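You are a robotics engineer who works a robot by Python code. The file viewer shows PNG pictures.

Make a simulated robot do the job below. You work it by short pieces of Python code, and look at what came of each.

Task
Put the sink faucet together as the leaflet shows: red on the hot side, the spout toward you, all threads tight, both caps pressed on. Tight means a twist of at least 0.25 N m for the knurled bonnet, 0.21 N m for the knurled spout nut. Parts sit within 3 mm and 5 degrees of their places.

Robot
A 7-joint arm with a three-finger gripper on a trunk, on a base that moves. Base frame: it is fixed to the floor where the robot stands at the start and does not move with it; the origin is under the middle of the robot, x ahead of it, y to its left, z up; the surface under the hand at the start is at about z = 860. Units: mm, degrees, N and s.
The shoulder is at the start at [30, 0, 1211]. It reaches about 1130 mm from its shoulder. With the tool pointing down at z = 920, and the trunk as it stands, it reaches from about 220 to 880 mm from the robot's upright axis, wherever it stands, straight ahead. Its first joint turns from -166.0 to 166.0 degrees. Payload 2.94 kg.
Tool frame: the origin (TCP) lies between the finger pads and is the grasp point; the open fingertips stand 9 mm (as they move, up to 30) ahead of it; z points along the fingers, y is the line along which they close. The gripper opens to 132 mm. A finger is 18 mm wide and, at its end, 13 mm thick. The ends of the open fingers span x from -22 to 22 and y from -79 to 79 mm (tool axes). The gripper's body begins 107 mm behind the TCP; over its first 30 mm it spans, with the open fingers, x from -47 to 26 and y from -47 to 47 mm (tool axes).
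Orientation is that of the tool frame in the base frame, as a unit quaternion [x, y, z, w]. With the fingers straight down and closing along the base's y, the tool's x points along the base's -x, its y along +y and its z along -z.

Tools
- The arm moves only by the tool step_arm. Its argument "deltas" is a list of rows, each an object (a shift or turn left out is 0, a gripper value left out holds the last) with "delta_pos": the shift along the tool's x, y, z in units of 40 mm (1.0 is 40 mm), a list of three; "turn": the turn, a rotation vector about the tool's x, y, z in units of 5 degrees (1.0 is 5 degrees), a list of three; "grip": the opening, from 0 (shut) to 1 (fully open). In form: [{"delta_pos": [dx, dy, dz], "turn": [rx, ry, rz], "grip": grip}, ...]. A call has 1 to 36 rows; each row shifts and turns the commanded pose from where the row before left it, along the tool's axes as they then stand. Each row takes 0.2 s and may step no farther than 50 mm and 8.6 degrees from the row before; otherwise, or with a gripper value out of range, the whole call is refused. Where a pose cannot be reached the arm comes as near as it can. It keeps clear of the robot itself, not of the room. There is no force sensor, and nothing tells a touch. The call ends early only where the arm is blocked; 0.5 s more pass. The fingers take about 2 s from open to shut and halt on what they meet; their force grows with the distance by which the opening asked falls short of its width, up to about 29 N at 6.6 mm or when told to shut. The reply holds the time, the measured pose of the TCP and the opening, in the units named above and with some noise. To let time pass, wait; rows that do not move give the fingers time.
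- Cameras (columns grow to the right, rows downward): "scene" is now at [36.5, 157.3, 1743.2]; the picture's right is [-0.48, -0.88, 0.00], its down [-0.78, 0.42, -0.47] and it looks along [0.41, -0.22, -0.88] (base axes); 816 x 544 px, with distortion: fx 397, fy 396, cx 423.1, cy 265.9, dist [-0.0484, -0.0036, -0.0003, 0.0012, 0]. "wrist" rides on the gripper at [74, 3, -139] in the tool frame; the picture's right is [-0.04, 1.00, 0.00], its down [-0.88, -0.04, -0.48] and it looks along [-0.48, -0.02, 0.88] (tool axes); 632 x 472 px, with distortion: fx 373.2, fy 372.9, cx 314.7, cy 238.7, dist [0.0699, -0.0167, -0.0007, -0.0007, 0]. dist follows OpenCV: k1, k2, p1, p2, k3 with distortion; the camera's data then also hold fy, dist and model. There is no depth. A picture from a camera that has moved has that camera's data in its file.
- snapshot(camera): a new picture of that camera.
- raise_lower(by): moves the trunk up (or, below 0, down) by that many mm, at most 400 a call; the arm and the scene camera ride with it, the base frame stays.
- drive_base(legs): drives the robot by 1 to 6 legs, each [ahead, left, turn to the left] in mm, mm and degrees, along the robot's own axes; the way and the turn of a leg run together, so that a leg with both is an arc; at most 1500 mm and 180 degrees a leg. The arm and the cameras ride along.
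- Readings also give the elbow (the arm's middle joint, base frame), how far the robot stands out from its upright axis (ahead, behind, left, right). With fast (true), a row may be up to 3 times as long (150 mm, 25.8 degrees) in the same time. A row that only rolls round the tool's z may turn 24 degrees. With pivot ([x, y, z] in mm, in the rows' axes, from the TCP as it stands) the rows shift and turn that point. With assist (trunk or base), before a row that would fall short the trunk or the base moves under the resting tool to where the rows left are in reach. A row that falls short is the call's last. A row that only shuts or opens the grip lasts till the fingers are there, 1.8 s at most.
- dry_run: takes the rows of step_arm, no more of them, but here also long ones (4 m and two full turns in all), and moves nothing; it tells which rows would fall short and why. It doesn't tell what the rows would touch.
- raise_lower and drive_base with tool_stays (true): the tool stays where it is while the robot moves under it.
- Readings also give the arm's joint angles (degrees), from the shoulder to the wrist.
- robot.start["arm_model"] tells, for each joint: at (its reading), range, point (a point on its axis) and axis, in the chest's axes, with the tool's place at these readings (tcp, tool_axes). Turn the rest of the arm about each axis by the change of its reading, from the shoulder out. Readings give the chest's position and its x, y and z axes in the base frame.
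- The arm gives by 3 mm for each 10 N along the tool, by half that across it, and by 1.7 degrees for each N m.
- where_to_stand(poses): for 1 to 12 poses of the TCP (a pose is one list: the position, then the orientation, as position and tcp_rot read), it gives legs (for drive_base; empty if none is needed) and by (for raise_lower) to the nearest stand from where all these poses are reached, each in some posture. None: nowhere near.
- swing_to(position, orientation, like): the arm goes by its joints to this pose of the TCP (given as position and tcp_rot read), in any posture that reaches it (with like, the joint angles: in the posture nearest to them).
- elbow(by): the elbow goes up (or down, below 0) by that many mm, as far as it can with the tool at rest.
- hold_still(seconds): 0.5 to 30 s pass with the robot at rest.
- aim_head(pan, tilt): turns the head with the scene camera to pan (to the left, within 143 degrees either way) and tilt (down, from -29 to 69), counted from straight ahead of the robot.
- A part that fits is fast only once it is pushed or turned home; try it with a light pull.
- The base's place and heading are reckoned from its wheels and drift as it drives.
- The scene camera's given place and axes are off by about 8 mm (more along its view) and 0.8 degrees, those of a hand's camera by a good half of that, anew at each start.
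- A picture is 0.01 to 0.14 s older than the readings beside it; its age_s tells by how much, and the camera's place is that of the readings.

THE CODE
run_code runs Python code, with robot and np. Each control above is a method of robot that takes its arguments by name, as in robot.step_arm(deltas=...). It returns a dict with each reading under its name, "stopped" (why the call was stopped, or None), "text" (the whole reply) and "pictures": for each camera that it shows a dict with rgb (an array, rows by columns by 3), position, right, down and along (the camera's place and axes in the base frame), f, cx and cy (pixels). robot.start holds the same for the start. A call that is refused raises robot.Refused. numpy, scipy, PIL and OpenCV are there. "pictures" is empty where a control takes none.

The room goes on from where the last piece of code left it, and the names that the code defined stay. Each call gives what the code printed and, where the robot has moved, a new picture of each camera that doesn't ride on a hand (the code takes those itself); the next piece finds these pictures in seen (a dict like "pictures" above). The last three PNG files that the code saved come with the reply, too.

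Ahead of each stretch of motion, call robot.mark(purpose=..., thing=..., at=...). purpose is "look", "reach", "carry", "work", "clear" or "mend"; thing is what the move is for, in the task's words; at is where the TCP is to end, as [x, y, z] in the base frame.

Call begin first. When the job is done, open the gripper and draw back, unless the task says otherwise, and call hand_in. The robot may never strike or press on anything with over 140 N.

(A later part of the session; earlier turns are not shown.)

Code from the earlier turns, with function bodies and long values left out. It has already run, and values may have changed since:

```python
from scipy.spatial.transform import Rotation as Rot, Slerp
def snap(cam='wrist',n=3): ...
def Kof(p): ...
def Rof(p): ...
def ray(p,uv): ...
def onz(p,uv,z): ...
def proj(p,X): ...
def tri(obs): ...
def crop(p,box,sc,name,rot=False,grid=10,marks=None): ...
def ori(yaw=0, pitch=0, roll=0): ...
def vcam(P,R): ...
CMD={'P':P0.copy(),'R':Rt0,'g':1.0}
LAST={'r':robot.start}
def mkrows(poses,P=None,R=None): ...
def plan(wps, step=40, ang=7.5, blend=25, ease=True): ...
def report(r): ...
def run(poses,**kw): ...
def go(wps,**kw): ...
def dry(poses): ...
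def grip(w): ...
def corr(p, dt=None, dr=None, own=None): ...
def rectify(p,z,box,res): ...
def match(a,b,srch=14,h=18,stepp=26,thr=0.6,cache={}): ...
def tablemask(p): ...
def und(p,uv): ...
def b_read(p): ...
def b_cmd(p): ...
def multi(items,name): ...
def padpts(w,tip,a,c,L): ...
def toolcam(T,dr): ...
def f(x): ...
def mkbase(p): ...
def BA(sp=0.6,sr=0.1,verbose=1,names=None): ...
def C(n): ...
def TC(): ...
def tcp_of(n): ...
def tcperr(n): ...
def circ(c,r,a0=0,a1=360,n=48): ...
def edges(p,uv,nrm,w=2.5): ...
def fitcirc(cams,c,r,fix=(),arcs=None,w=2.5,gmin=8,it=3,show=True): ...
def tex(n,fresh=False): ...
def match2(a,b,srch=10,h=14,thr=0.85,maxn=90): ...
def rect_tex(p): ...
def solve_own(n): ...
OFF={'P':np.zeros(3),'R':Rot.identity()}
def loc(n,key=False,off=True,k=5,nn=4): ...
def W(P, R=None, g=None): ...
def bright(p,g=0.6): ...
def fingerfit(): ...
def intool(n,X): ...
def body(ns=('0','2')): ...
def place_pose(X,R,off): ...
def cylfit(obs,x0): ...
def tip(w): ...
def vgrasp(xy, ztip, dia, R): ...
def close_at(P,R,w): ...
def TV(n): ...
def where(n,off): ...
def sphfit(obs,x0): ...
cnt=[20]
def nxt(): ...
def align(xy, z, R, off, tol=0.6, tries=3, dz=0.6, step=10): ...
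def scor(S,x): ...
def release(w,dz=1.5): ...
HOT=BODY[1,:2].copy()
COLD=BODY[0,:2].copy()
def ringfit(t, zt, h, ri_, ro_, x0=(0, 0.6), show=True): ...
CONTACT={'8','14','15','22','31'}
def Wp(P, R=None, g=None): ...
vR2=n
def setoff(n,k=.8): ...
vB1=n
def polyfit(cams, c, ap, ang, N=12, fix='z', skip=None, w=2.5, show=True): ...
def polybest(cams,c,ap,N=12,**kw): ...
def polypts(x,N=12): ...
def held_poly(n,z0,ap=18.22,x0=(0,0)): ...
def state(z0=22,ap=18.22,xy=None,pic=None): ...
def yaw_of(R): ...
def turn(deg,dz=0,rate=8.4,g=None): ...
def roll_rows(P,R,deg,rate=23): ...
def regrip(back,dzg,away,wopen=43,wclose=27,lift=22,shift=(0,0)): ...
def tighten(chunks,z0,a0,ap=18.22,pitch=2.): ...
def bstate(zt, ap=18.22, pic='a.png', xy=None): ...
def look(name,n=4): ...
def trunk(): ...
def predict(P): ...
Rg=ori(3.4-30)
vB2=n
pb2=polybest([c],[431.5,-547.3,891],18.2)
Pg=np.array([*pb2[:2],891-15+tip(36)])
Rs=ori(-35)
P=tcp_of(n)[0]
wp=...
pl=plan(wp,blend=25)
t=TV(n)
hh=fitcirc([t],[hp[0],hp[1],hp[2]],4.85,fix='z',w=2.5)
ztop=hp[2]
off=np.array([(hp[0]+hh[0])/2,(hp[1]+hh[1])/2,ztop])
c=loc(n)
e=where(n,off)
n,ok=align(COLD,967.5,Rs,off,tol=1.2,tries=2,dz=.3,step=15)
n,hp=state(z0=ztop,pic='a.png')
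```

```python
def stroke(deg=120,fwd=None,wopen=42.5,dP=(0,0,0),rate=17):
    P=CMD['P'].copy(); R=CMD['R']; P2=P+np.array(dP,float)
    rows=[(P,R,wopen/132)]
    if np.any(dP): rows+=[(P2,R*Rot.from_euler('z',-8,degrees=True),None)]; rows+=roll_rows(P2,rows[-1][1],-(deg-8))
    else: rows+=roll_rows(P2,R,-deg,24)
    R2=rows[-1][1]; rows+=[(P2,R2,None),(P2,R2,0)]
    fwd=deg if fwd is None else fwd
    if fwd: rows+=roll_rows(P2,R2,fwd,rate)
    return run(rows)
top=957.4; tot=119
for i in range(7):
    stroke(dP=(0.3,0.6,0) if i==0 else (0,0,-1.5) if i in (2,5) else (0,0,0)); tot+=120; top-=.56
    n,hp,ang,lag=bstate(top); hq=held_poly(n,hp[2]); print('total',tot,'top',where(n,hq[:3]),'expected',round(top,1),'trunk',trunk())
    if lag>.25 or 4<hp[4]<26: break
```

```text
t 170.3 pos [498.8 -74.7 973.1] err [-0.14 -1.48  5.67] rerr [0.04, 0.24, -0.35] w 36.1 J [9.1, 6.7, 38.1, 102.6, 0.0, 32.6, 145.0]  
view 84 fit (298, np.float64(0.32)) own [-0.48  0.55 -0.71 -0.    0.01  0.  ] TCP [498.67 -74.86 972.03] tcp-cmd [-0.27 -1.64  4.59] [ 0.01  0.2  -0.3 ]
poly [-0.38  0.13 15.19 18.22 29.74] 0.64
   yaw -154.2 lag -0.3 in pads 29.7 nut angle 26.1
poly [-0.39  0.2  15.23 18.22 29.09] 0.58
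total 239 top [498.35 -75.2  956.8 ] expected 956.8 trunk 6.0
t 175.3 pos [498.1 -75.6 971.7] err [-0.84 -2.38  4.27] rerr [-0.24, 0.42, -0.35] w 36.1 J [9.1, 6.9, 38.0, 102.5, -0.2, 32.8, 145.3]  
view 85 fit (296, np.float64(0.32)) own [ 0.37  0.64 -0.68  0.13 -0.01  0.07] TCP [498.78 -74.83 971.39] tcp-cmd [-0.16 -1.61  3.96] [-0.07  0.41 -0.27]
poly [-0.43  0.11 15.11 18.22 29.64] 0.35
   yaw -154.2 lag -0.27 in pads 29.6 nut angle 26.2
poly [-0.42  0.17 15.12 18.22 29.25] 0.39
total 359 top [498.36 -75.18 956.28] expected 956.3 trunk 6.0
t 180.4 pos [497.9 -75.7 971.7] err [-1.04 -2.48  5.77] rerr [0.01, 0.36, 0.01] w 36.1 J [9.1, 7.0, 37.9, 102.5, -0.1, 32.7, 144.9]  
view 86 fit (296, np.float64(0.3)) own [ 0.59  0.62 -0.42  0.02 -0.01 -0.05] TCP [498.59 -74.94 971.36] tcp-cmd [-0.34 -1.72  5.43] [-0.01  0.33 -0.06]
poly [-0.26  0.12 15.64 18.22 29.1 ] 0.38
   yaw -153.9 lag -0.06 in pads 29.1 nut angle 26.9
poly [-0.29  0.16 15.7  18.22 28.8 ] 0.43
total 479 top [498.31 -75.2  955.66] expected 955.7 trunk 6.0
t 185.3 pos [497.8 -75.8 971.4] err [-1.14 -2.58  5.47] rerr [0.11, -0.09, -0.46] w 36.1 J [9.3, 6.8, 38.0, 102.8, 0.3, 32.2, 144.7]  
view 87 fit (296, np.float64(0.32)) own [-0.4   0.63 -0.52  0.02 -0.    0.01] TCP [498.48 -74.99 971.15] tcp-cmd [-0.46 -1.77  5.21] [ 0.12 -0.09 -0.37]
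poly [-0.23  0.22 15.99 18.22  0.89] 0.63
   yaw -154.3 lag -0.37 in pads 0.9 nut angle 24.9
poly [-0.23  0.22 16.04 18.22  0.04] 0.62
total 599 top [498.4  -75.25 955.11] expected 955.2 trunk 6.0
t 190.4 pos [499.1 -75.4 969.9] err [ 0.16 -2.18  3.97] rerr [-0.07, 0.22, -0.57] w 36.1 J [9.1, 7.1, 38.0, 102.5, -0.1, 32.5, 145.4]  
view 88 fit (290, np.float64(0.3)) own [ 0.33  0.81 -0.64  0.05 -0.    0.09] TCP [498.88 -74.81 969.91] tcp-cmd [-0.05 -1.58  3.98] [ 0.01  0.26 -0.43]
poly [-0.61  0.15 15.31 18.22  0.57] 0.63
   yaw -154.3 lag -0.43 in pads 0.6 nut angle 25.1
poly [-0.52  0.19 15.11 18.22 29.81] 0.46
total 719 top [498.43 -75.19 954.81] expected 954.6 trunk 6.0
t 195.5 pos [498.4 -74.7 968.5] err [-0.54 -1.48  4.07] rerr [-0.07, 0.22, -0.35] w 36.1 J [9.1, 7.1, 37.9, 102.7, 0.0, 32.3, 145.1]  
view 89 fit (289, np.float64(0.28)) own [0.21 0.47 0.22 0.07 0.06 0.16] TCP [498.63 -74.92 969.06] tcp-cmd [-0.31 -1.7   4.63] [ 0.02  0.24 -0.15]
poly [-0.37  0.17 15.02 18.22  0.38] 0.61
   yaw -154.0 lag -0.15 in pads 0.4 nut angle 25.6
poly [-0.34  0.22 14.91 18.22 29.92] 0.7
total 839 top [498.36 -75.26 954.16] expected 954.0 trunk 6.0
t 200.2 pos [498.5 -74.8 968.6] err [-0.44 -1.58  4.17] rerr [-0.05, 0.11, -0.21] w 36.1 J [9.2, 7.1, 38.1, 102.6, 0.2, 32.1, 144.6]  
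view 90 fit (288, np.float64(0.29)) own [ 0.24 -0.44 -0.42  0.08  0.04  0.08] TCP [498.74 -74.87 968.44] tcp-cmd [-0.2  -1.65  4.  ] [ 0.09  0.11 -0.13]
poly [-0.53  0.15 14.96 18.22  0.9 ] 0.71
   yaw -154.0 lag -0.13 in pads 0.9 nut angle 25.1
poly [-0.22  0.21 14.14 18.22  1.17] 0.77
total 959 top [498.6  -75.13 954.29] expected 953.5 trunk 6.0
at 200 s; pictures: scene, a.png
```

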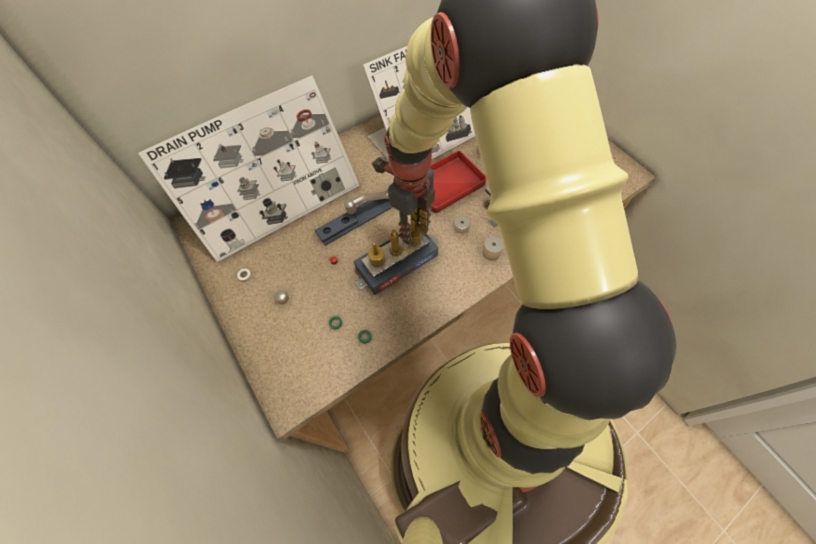

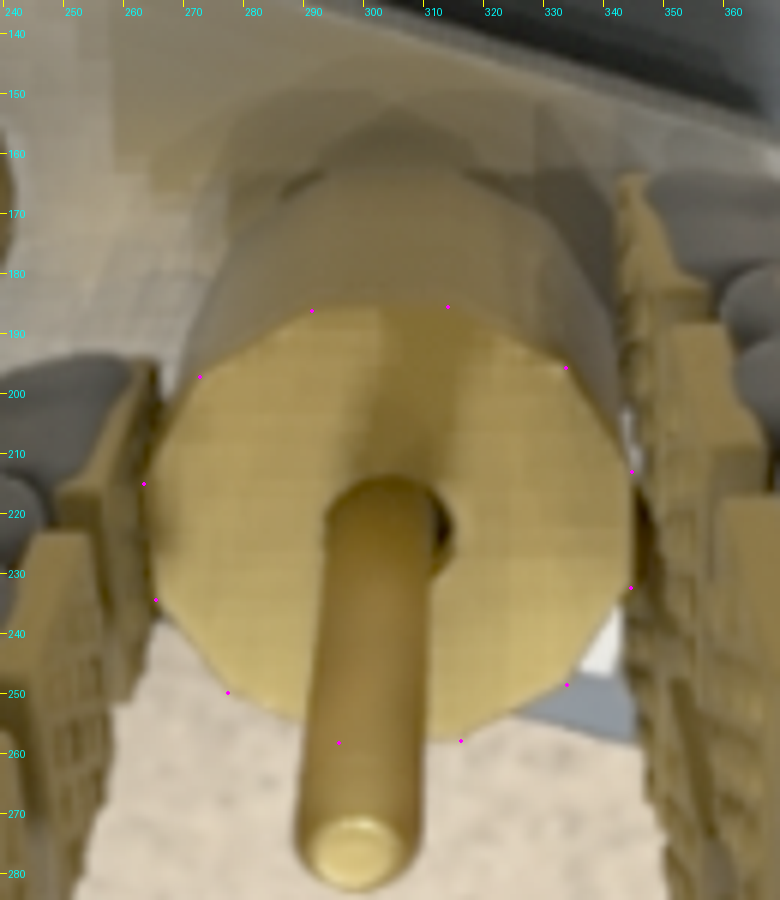

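```python
stroke(rate=12); tot+=120
n,hp,ang,lag=bstate(953.1)
if not (4<hp[4]<26):
    stroke(fwd=0)
    n,hp,ang,lag=bstate(953.1)
    for i in range(6):
        a0=ang; turn(20,rate=5); n,hp,ang,lag=bstate(953.0); adv=(a0-ang+5)%30-5; print('advanced',round(adv,1))
        if adv<7: break
```

```text
t 205.7 pos [497.1 -75.4 969.5] err [-1.84 -2.18  5.07] rerr [-0.02, 0.47, 0.13] w 36.1 J [9.1, 7.2, 38.1, 102.5, -0.2, 32.6, 144.7]  
view 91 fit (294, np.float64(0.3)) own [ 0.73  0.48 -0.92 -0.04  0.03  0.3 ] TCP [497.9  -75.22 968.84] tcp-cmd [-1.04 -1.99  4.41] [-0.04  0.48  0.45]
poly [ 0.46  0.13 15.74 18.22 27.83] 0.57
   yaw -153.4 lag 0.45 in pads 27.8 nut angle 28.7
t 209.1 pos [498.2 -75.9 970.3] err [-0.74 -2.68  5.87] rerr [0.09, -0.04, -0.3] w 36.2 J [9.2, 6.9, 38.2, 102.5, 0.1, 32.2, 24.9]  
view 92 fit (415, np.float64(0.3)) own [ 0.79  0.19 -0.6  -0.09  0.05  0.06] TCP [499.23 -75.29 969.82] tcp-cmd [ 0.29 -2.07  5.39] [-0.02  0.05 -0.25]
poly [ 0.06  0.05 16.72 18.22  2.33] 0.77
   yaw -34.1 lag -0.25 in pads 2.3 nut angle 23.5
t 210.4 pos [498.1 -76.1 970.3] err [-0.84 -2.88  5.87] rerr [0.03, 0.1, 0.14] w 36.2 J [9.2, 6.8, 38.2, 102.6, 0.1, 32.2, 44.4]  
view 93 fit (422, np.float64(0.28)) own [-0.08 -0.15 -0.71  0.01 -0.03  0.11] TCP [499.03 -75.42 969.8 ] tcp-cmd [ 0.09 -2.19  5.36] [-0.    0.04  0.3 ]
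poly [ 0.12  0.12 16.8  18.22 29.51] 0.25
   yaw -53.6 lag 0.3 in pads 29.5 nut angle 6.9
advanced 16.6
t 211.6 pos [498.5 -75.4 969.9] err [-0.44 -2.18  5.47] rerr [-0.11, 0.06, 0.31] w 36.2 J [9.1, 6.8, 38.2, 102.6, -0.2, 32.3, 64.5]  
view 94 fit (367, np.float64(0.31)) own [-0.22  0.29 -0.48 -0.03 -0.02  0.02] TCP [498.29 -75.2  969.71] tcp-cmd [-0.65 -1.98  5.28] [-0.13  0.14  0.36]
poly [-0.3   0.61 16.71 18.22 18.13] 0.35
   yaw -73.5 lag 0.36 in pads 18.1 nut angle 28.3
advanced 8.6
t 212.9 pos [497.9 -73.9 970.1] err [-1.04 -0.68  5.67] rerr [-0.18, 0.0, 0.16] w 35.9 J [9.0, 6.8, 38.2, 102.6, -0.1, 32.1, 84.8]  
view 95 fit (351, np.float64(0.27)) own [-0.4   0.04 -0.6   0.04 -0.03  0.02] TCP [498.69 -73.67 969.45] tcp-cmd [-0.25 -0.45  5.02] [-0.15  0.02  0.22]
poly [-1.59  0.12 16.45 18.22 29.56] 0.67
   yaw -93.7 lag 0.22 in pads 29.6 nut angle 26.8
advanced 1.6
at 213 s; pictures: scene, a.png
```

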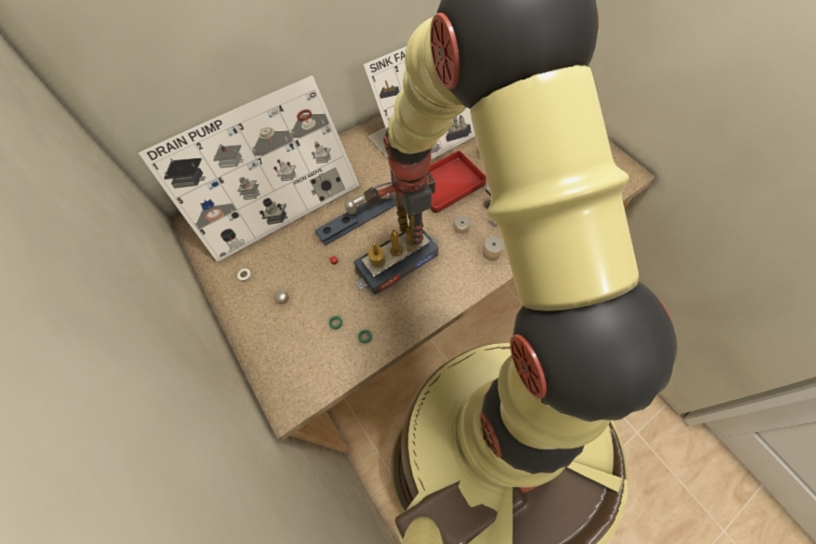

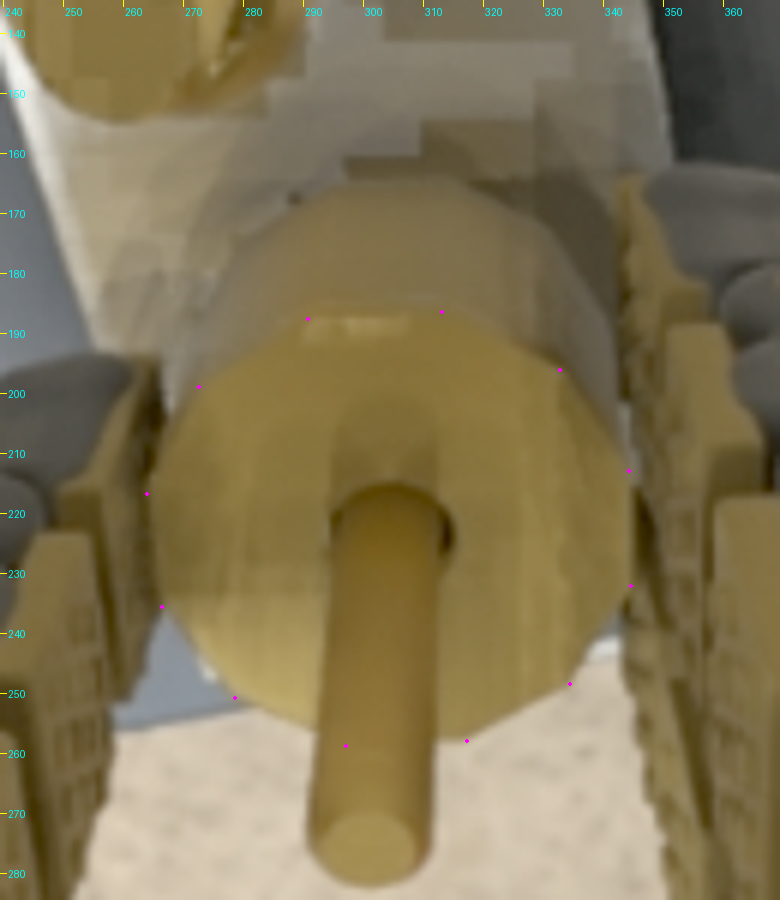

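```python
c78=C('78'); c0=C('0'); c6=C('6'); cB=C(vB2)
X=tri([(c0,(190.8,30.6)),(c6,(208.8,354.7)),(c78,(45,184))]); print(X)
SL1=fitcirc([c0,c78],X[0],21.5,arcs=[None,[(60,300)]],w=3); SL1h=fitcirc([c0,c78,c6],SL1[:3],4.8,w=2)
SL2=fitcirc([cB],onz(cB,(439.5,41.5),SL1[2]),4.8,fix='z',w=3)
robot.mark(purpose='clear',thing='knurled bonnet',at=[*COLD,1036])
release(47,dz=0)
setoff(str(cnt[0]),.3)
Rq=ori(-83.4)
robot.mark(purpose='reach',thing='sleeve',at=[*SL1[:2],920])
wp=[W([*COLD,1038],Rq),W([470,-125,1036]),Wp([SL1[0],SL1[1],975],Rq,60)]
pl=plan(wp,blend=10); run(pl); print(trunk())
n=nxt(); c=loc(n,key=True); vS1=n
crop(bright(c,.8),(0,0,632,472),2.2,'a.png',grid=20,marks=proj(c,circ(SL1,SL1[3])))
```

```text
(array([ 401.44, -244.14,  900.55]), [array([ 0., -0.]), array([0.1, 0. ]), array([-0.2, -0.1])])
circle [ 401.5  -244.    901.12   22.86] n [57, 28] med 0.08
circle [ 401.44 -243.99  901.07    4.72] n [60, 60, 60] med 0.12
circle [ 396.23 -461.66  901.12    4.77] n [60] med 0.11
t 214.0 pos [499.5 -73.8 969.3] err [ 0.56 -0.58  4.87] rerr [-0.1, 0.08, -0.09] w 46.8 J [9.1, 6.9, 38.2, 102.6, -0.1, 32.2, 85.0]  
t 216.7 pos [ 400.7 -243.3  973.5] err [-1.21 -0.02  3.48] rerr [0.33, -0.14, -0.44] w 59.8 J [33.7, 2.9, 39.3, 107.0, 0.7, 30.6, 49.4]  
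6.0
view 96 fit (268, np.float64(0.37)) own [-0.19 -0.44 -0.19 -0.07 -0.07  0.01] TCP [ 400.39 -244.44  973.83] tcp-cmd [-1.53 -1.16  3.81] [ 0.24 -0.23 -0.38]
at 217 s; pictures: scene, a.png
```

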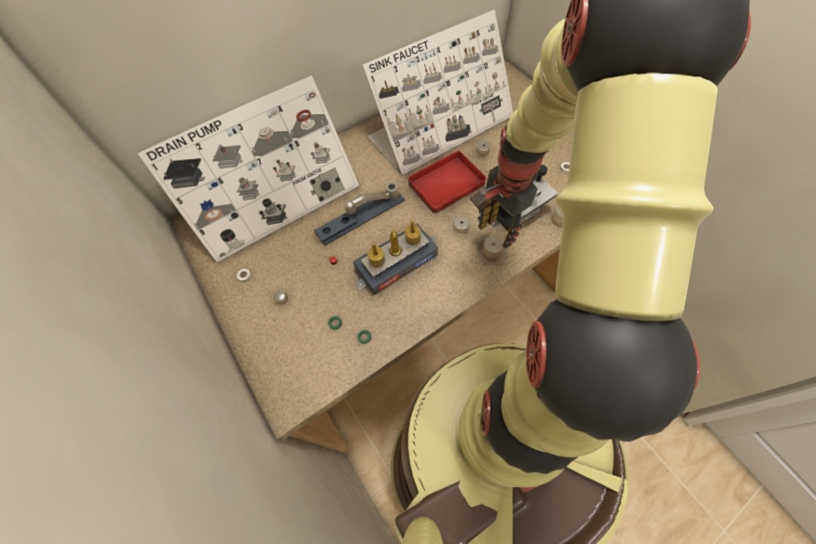

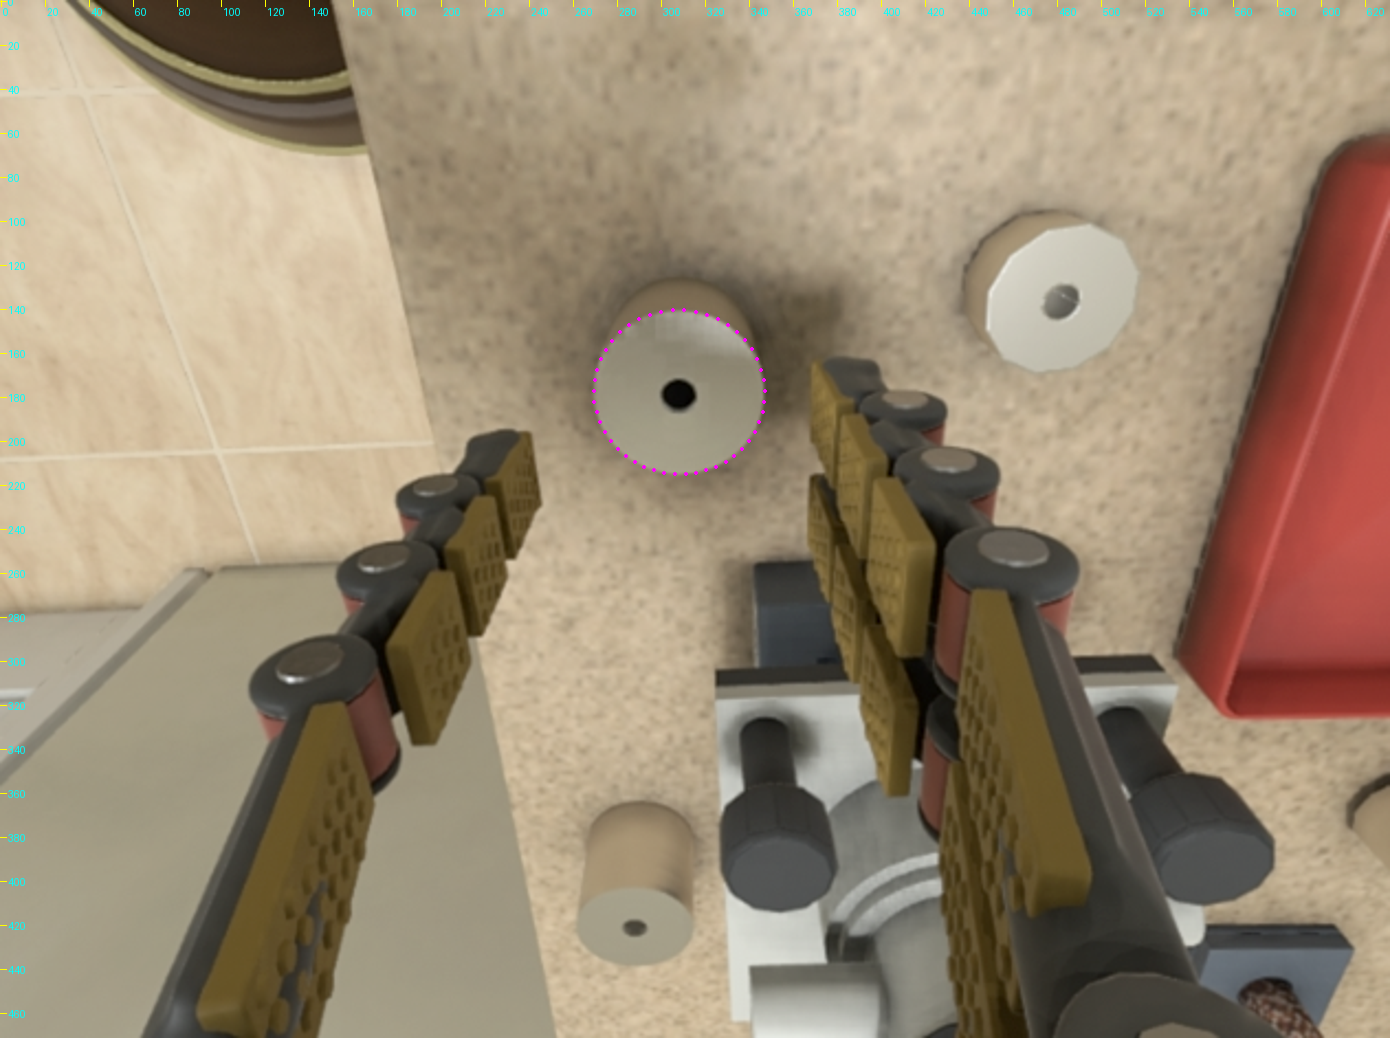

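```python
def pick(P,R,w,up=25,step=22,g0=None):
    pl=plan([W(np.array(P)+[0,0,up],R,g0),W(P,R)],step=step); p,r_=pl[-1][:2]
    pl+=[(p,r_,None),(p,r_,w/132),(p,r_,None)]; run(pl)
    n=nxt(); loc(n); return n
def held_disc(n,z0,r,rh=None):
    t=TV(n); a=fitcirc([t],[0,.2,z0],r,fix='r',arcs=[[(-55,55),(125,235)]],w=3,gmin=2)
    if rh: b=fitcirc([t],a[:3],rh,fix='z',w=2.5,gmin=2); return a,b
    return a
setoff(n,1)
ng=pick(vgrasp(SL1[:2],901-18,45.7,Rq),Rq,0)
zt=tcp_of(ng)[0][2]-901.1; a,b=held_disc(ng,zt,22.86,4.75); print(zt)
off=np.array([b[0],b[1],zt])
robot.mark(purpose='carry',thing='sleeve',at=[*COLD,972])
P=tcp_of(ng)[0]
wp=[W(P+[0,0,15]),W(P+[8,20,110]),Wp(place_pose([*COLD,1062],Rq,off)+[-18,-28,0],Rq),Wp(place_pose([*COLD,1050],Rq,off),Rq),Wp(place_pose([*COLD,1010],Rq,off),Rq)]
pl=plan(wp,blend=20); run(pl); print(trunk())
n=nxt(); c=loc(n,key=True); a,b=held_disc(n,zt,22.86,4.75); print(where(n,b[:3]),COLD)
crop(bright(c,.8),(220,110,400,290),5,'a.png',marks=np.r_[proj(TV(n),circ(a,a[3])),proj(TV(n),circ(a+[0,0,42.1,0],a[3]))])
```

```text
t 219.3 pos [ 403.  -243.6  914. ] err [ 0.15 -0.74  4.35] rerr [0.15, 0.02, -0.39] w 44.9 J [33.5, 8.6, 42.8, 104.5, 0.3, 24.0, 49.9]  
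view 97 fit (285, np.float64(0.41)) own [-0.68  0.   -0.45 -0.02 -0.02 -0.02] TCP [ 401.6  -243.91  913.89] tcp-cmd [-1.26 -1.05  4.24] [ 0.19 -0.04 -0.42]
circle [-1.17  0.56 13.6  22.86] n [34] med 0.09
circle [-1.18  0.5  13.6   4.83] n [60] med 0.09
12.787145239033862
t 222.3 pos [ 499.2  -74.  1023.6] err [ 1.07 -0.98  6.36] rerr [0.08, 0.09, -0.28] w 44.9 J [9.2, 2.9, 35.0, 103.7, 0.2, 38.3, 74.4]  
6.0
view 98 fit (330, np.float64(0.25)) own [ 0.34 -0.43 -0.59 -0.03 -0.01 -0.02] TCP [ 499.53  -74.58 1022.75] tcp-cmd [ 1.4  -1.55  5.51] [ 0.05  0.03 -0.29]
circle [-1.26  0.56 13.81 22.86] n [34] med 0.15
circle [-1.18  0.54 13.81  4.92] n [56] med 0.1
[ 500.19  -75.67 1008.94] [498.79 -74.78]
at 222 s; pictures: scene, a.png
```

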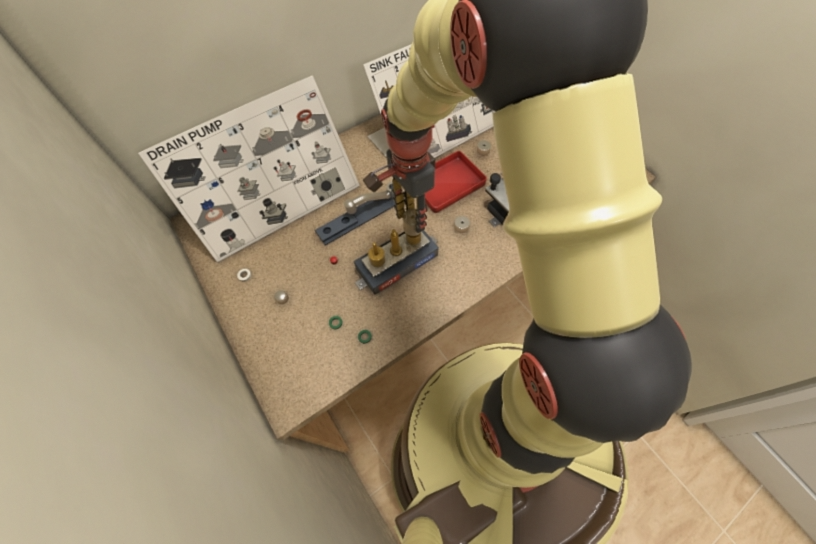

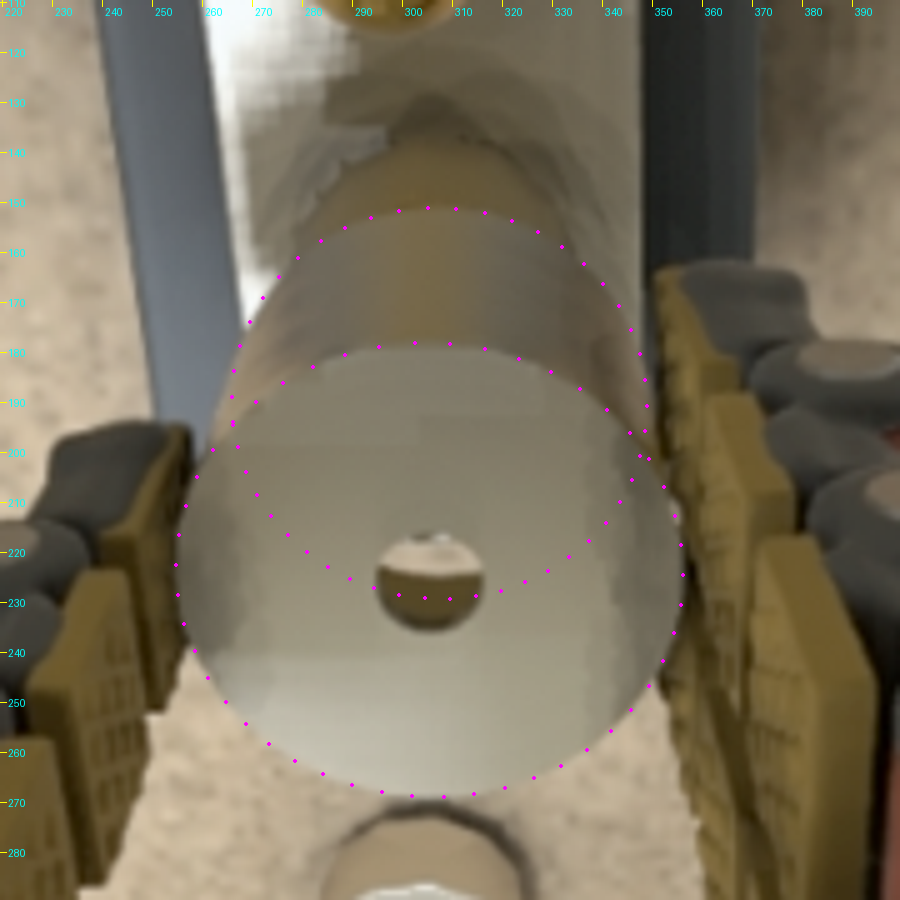

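```python
off=np.array([-1.0,.54,13.3]); CB=np.array([498.6,-74.95])
n,ok=align(CB,1002.5,Rq,off,tol=1.0,tries=2,dz=.3)
assert ok
go([W(place_pose([*CB,1000.5],Rq,off),Rq),W(place_pose([*CB,989],Rq,off),Rq)],step=4.5,blend=.3)
n=nxt(); c=loc(n); e=where(n,off); print('end',e,e[:2]-CB)
crop(bright(c,.8),(220,110,400,290),4,'a.png')
assert e[2]<990.8
go([W(place_pose([*CB,958.6],Rq,off),Rq)],step=14)
n=nxt(); c=loc(n,off=False); CONTACT.add(n); a=held_disc(n,13.3,22.86); e=where(n,off); print('end',e,e[:2]-CB)
crop(bright(c,.8),(220,110,400,290),4,'b.png')
```

```text
t 223.1 pos [ 498.   -76.  1016.3] err [ 1.2  -3.36  6.02] rerr [0.01, 0.01, -0.36] w 44.9 J [9.3, 3.2, 35.5, 103.8, 0.1, 37.3, 74.3]  
view 99 fit (334, np.float64(0.27)) own [ 0.01  0.33 -0.61 -0.   -0.   -0.04] TCP [ 498.05  -74.98 1015.23] tcp-cmd [ 1.24 -2.34  4.95] [ 0.06  0.04 -0.39]
   end [ 498.69  -75.9  1001.93] miss [ 0.09 -0.95]
t 224.3 pos [ 498.   -73.9 1001.7] err [ 1.09 -1.92  4.46] rerr [0.02, 0.01, -0.39] w 44.9 J [9.0, 4.1, 36.3, 103.7, 0.2, 35.7, 74.5]  
view 100 fit (338, np.float64(0.29)) own [-0.06  0.23 -0.02  0.    0.03 -0.01] TCP [ 497.9   -73.02 1001.93] tcp-cmd [ 0.99 -1.04  4.69] [ 0.06  0.01 -0.41]
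end [498.55 -73.95 988.62] [-0.05  1.  ]
t 225.5 pos [497.9 -74.8 973.2] err [ 0.8  -1.79  6.14] rerr [0.02, 0.0, -0.4] w 44.9 J [9.2, 6.5, 38.0, 102.9, 0.2, 32.4, 74.4]  
view 101 fit (335, np.float64(0.26)) own [ 0.36  0.07 -0.16  0.02 -0.03  0.  ] TCP [498.02 -74.26 972.98] tcp-cmd [ 0.93 -1.25  5.93] [ 0.06  0.   -0.42]
circle [-1.05  0.58 13.62 22.86] n [30] med 0.16
end [498.67 -75.18 959.68] [ 0.07 -0.23]
at 226 s; pictures: scene, a.png, b.png
```

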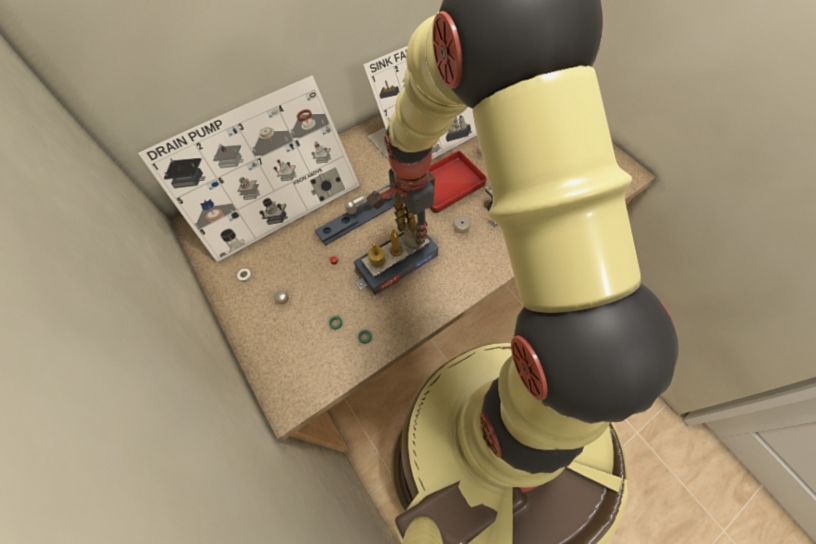

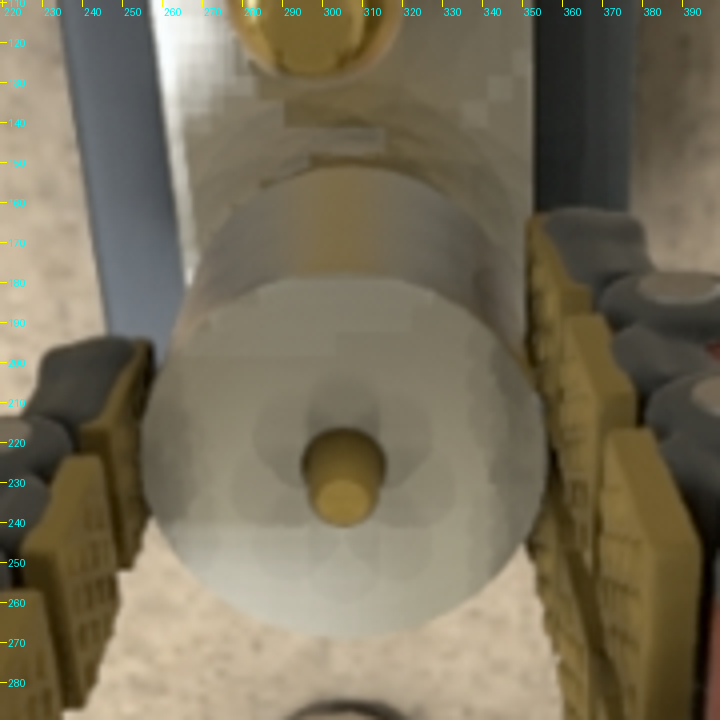

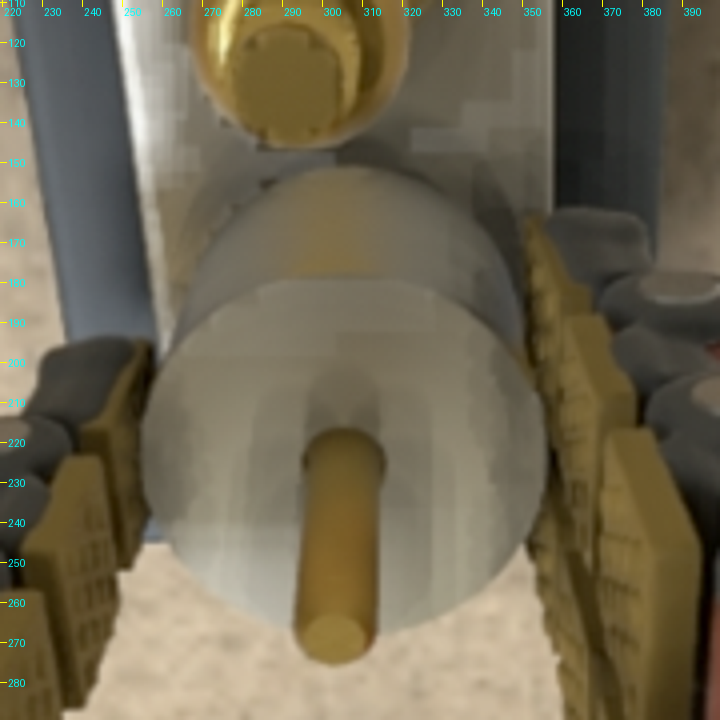

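```python
robot.mark(purpose='clear',thing='sleeve',at=[*COLD,1036])
release(57,dz=0.5)
robot.mark(purpose='reach',thing='sleeve',at=[*SL2[:2],914])
R38=ori(38)
wp=[W([*COLD,1038],Rq),W([470,-150,1070],ori(-60)),Wp([395,-420,1075],ori(25)),Wp([395,-462,1040],R38),Wp([*SL2[:2],990],R38,58)]
pl=plan(wp,blend=20,ang=8.3); dry(pl); run(pl); print(trunk())
n=nxt(); c=loc(n,key=True); vS2=n
SL2=fitcirc([c,C(vB2)],SL2[:3],4.8,w=3)
crop(bright(c,.8),(0,0,632,472),2.2,'a.png',grid=20,marks=proj(c,circ(SL2,22.86)))
```

```text
t 226.7 pos [497.6 -74.9 972.7] err [ 0.5  -1.89  5.14] rerr [-0.07, 0.08, -0.4] w 57.5 J [9.2, 6.5, 38.0, 102.9, 0.1, 32.4, 74.4]  
every row is in reach
t 231.7 pos [ 396.2 -460.7  991.2] err [-2.06  0.03  5.6 ] rerr [-0.15, 0.07, -0.19] w 57.5 J [51.6, 19.3, 31.4, 86.5, 0.0, 42.6, -89.4]  
6.0
view 102 fit (270, np.float64(0.36)) own [ 1.17 -0.3  -0.24  0.05  0.03 -0.04] TCP [ 397.03 -461.44  990.87] tcp-cmd [-1.23 -0.71  5.28] [-0.06  0.08 -0.17]
circle [ 396.33 -461.51  900.75    4.76] n [60, 60] med 0.22
at 232 s; pictures: scene, a.png
```

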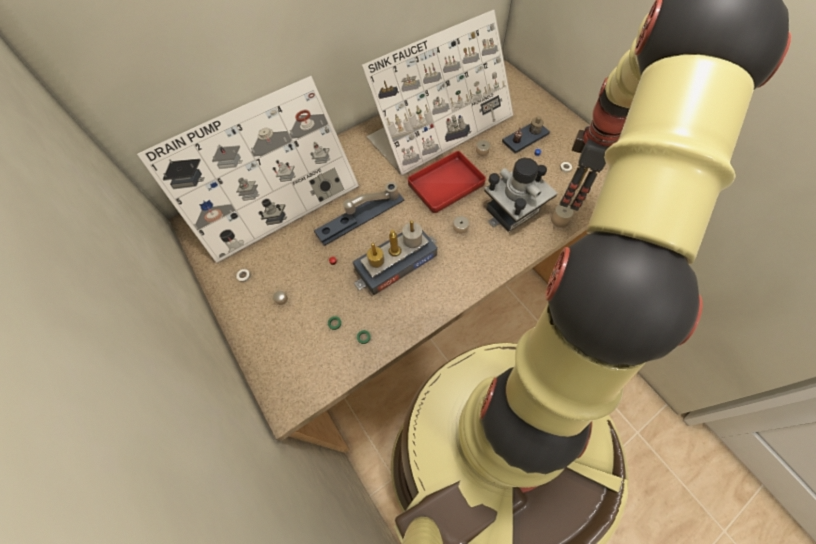

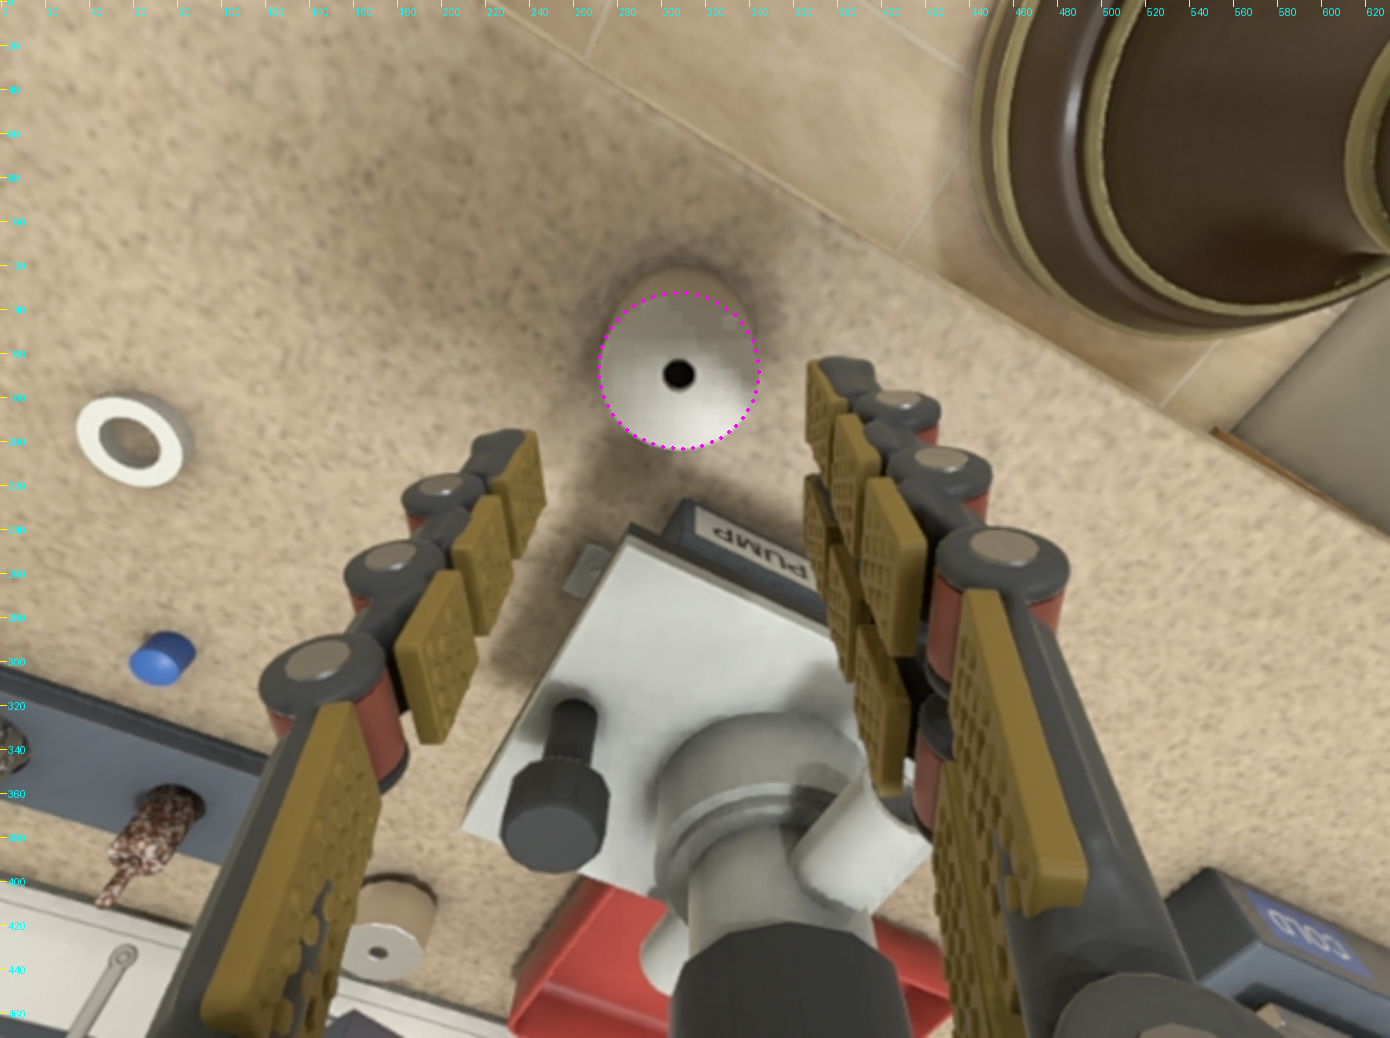

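```python
K=tri([(c,(286,244)),(C(vB2),(527.5,125)),(C(vR2),(451.5,65.5)),(C('33'),(540,71))]); print(K)
K2=tri([(c,(286,237.5)),(C(vB2),(512,120)),(C(vR2),(441,64)),(C('33'),(511.5,67))]); print(K2)
print(R38.inv().apply(K[0]-[*SL2[:2],914]),R38.inv().apply(K2[0]-[*SL2[:2],914]))
print('pipe',tri([(c,(423,384)),(C(vS1),(341,439))]))
print('edge',R38.inv().apply(onz(c,[(376,291),(330,266)],K[0][2])-[*SL2[:2],914]))
multi([(bright(c),(260,215,330,275),7),(bright(C(vB2)),(495,95,565,155),7)],'a.png')
```

```text
(array([ 431.36, -452.31,  937.53]), [array([-0.3,  1.4]), array([-0.3, -1.4]), array([ 0.1, -0.2]), array([-2.4, -0.5])])
(array([ 431.48, -453.1 ,  927.67]), [array([-0.3, -0.5]), array([ 0.4, -0.2]), array([-0. , -0.1]), array([0.9, 0.9])])
[-33.27 -14.32 -23.53] [-32.88 -15.02 -13.67]
pipe (array([ 430.05, -358.57,  986.43]), [array([ 4.9, -6.2]), array([7. , 4.7])])
edge [[-68.58  39.43 -23.53]
 [-48.77  11.2  -23.53]]
at 232 s; pictures: a.png
```

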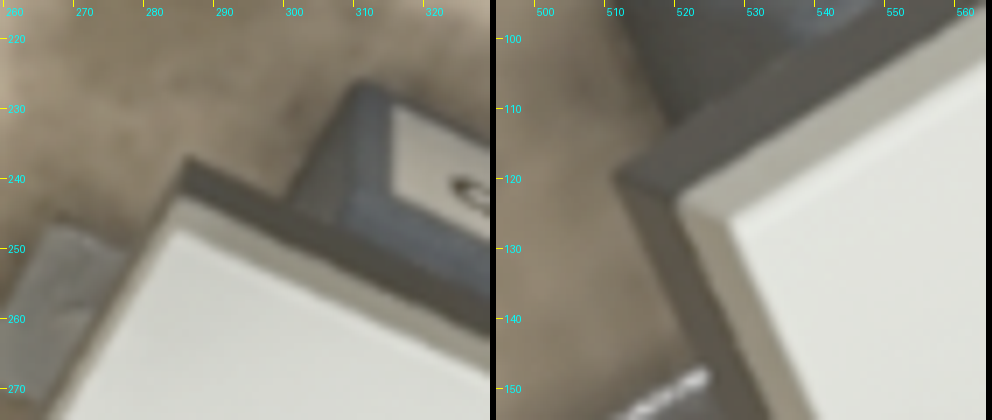

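```python
setoff(n,1)
ng=pick(vgrasp(SL2[:2],901-18,45.7,R38),R38,0,up=45,step=25)
zt=tcp_of(ng)[0][2]-901.1; a,b=held_disc(ng,zt,22.86,4.75); print(zt)
off=np.array([b[0],b[1],zt])
robot.mark(purpose='carry',thing='sleeve',at=[*HOT,972])
P=tcp_of(ng)[0]; R97=ori(96.6)
wp=[W(P+[-1,0,15]),W(P+[-10,-3,100]),W([385,-420,1098]),W([420,-200,1098],ori(75)),Wp(place_pose([*HOT,1066],R97,off)+[-14,-25,0],R97),Wp(place_pose([*HOT,1050],R97,off),R97),Wp(place_pose([*HOT,1009],R97,off),R97)]
pl=plan(wp,blend=25); dry(pl); run(pl); print(trunk())
n=nxt(); c=loc(n,key=True); a,b=held_disc(n,zt,22.86,4.75); print(where(n,b[:3]),HOT)
crop(bright(c,.8),(220,110,400,290),5,'a.png',marks=np.r_[proj(TV(n),circ(a,a[3])),proj(TV(n),circ(a+[0,0,42.1,0],a[3]))])
```

```text
t 234.6 pos [ 396.  -461.8  913.3] err [-1.66 -0.86  5.12] rerr [-0.02, 0.02, -0.24] w 44.3 J [51.8, 25.2, 34.6, 84.6, 0.1, 35.4, -89.7]  
view 103 fit (229, np.float64(0.35)) own [ 0.09 -0.15  0.07 -0.03  0.01  0.03] TCP [ 395.62 -461.45  912.87] tcp-cmd [-2.04 -0.52  4.68] [-0.02  0.02 -0.23]
circle [-0.75  0.69 12.16 22.86] n [34] med 0.13
circle [-0.75  0.74 12.16  4.82] n [58] med 0.1
11.768798819229914
every row is in reach
t 239.6 pos [ 489.7   25.4 1019.9] err [ 1.9  -1.28  4.82] rerr [-0.0, -0.0, -0.44] w 44.3 J [-3.0, 1.0, 36.0, 105.6, 0.0, 37.2, -93.2]  
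6.0
view 104 fit (391, np.float64(0.3)) own [ 1.18 -0.27 -0.01  0.04  0.01  0.02] TCP [ 490.13   25.13 1020.28] tcp-cmd [ 2.33 -1.55  5.2 ] [-0.01 -0.04 -0.32]
circle [-0.72  0.71 12.18 22.86] n [36] med 0.09
circle [-0.7   0.74 12.18  4.87] n [60] med 0.07
[ 489.33   25.74 1008.09] [487.1   26.59]
at 240 s; pictures: scene, a.png
```

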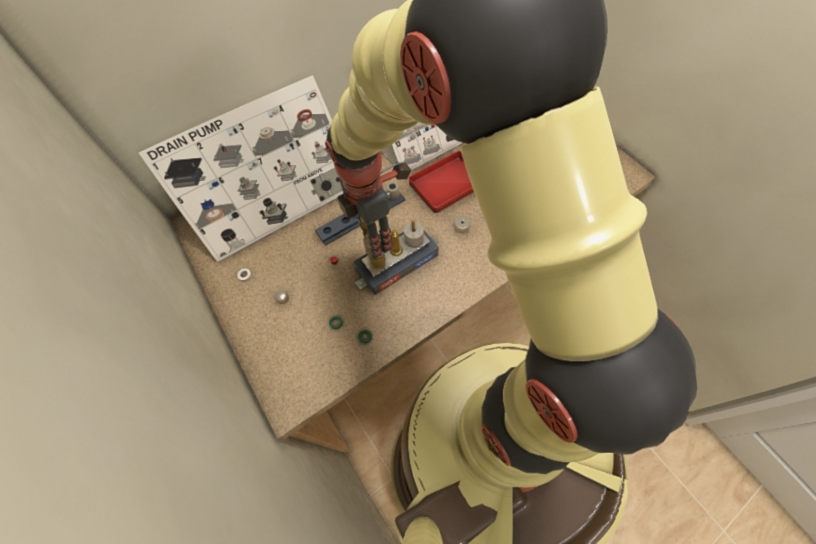

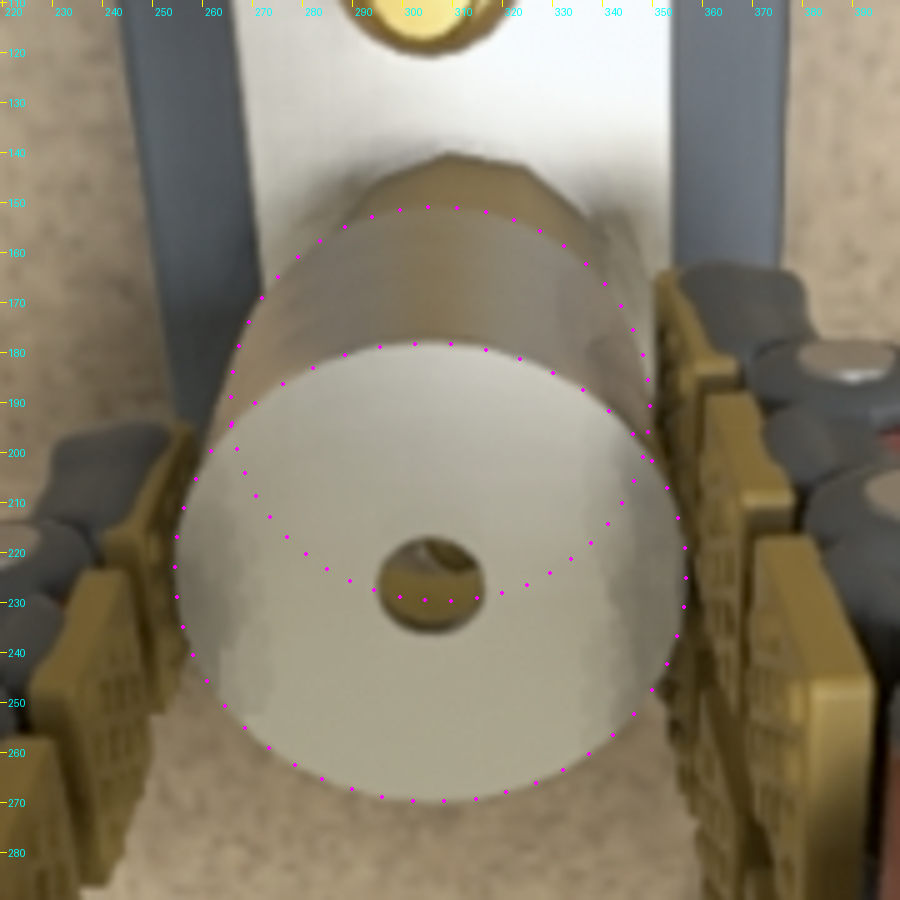

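```python
off=np.array([-.65,.72,12.0]); HB=np.array([487.05,26.45])
n,ok=align(HB,1002.5,R97,off,tol=1.0,tries=2,dz=.3)
assert ok
go([W(place_pose([*HB,1000.5],R97,off),R97),W(place_pose([*HB,989],R97,off),R97)],step=4.5,blend=.3)
n=nxt(); c=loc(n); e=where(n,off); print('end',e,e[:2]-HB)
assert e[2]<990.8
go([W(place_pose([*HB,958.4],R97,off),R97)],step=14)
n=nxt(); c=loc(n,off=False); CONTACT.add(n); a=held_disc(n,12,22.86); e=where(n,off); print('end',e,e[:2]-HB)
crop(bright(c,.8),(220,110,400,290),4,'b.png')
c39=C(vB1); c3=C('3')
X=tri([(c39,(479.5,111)),(c3,(399,412.5))]); print(X)
WA1=fitcirc([c39,c3],X[0],9.6,w=3); WA1o=fitcirc([c39,c3],WA1[:3],16,fix='xyz',arcs=[[(0,120)],[(-80,80)]],w=3)
```

```text
t 240.4 pos [ 488.5   26.4 1014.7] err [ 2.58 -0.88  5.49] rerr [-0.0, -0.01, -0.37] w 44.3 J [-3.2, 1.2, 36.5, 105.8, -0.1, 36.4, -93.1]  
view 105 fit (390, np.float64(0.29)) own [ 0.95  0.1  -0.43 -0.   -0.01  0.01] TCP [ 488.13   25.88 1014.27] tcp-cmd [ 2.21 -1.4   5.06] [-0.04 -0.04 -0.41]
   end [ 487.35   26.44 1002.27] miss [ 0.3  -0.01]
t 241.6 pos [ 487.2   26.5 1001.9] err [ 1.21 -0.68  6.07] rerr [-0.01, -0.01, -0.4] w 44.3 J [-3.2, 2.1, 37.3, 105.6, -0.1, 34.8, -93.0]  
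view 106 fit (412, np.float64(0.27)) own [ 0.5   0.01 -0.6  -0.01 -0.01  0.01] TCP [ 487.44   26.27 1001.53] tcp-cmd [ 1.45 -0.91  5.71] [-0.06 -0.03 -0.43]
end [486.65  26.82 989.53] [-0.4   0.37]
t 242.6 pos [486.7  25.9 970.5] err [ 0.14 -0.89  5.79] rerr [0.06, 0.08, -0.41] w 44.3 J [-3.0, 4.7, 39.1, 104.7, 0.1, 31.3, -93.4]  
view 107 fit (421, np.float64(0.28)) own [ 1.02 -0.19 -0.28 -0.02 -0.   -0.01] TCP [488.26  25.38 970.69] tcp-cmd [ 1.7  -1.41  5.98] [-0.    0.06 -0.44]
circle [-0.72  0.72 12.14 22.86] n [33] med 0.1
end [487.46  25.95 958.69] [ 0.41 -0.5 ]
(array([642.35, 325.75, 865.92]), [array([-0.1,  0. ]), array([0.1, 0. ])])
circle [642.46 325.29 866.89   9.39] n [60, 60] med 0.07
circle [642.46 325.29 866.89  16.04] n [20, 26] med 0.06
at 243 s; pictures: scene, b.png
```

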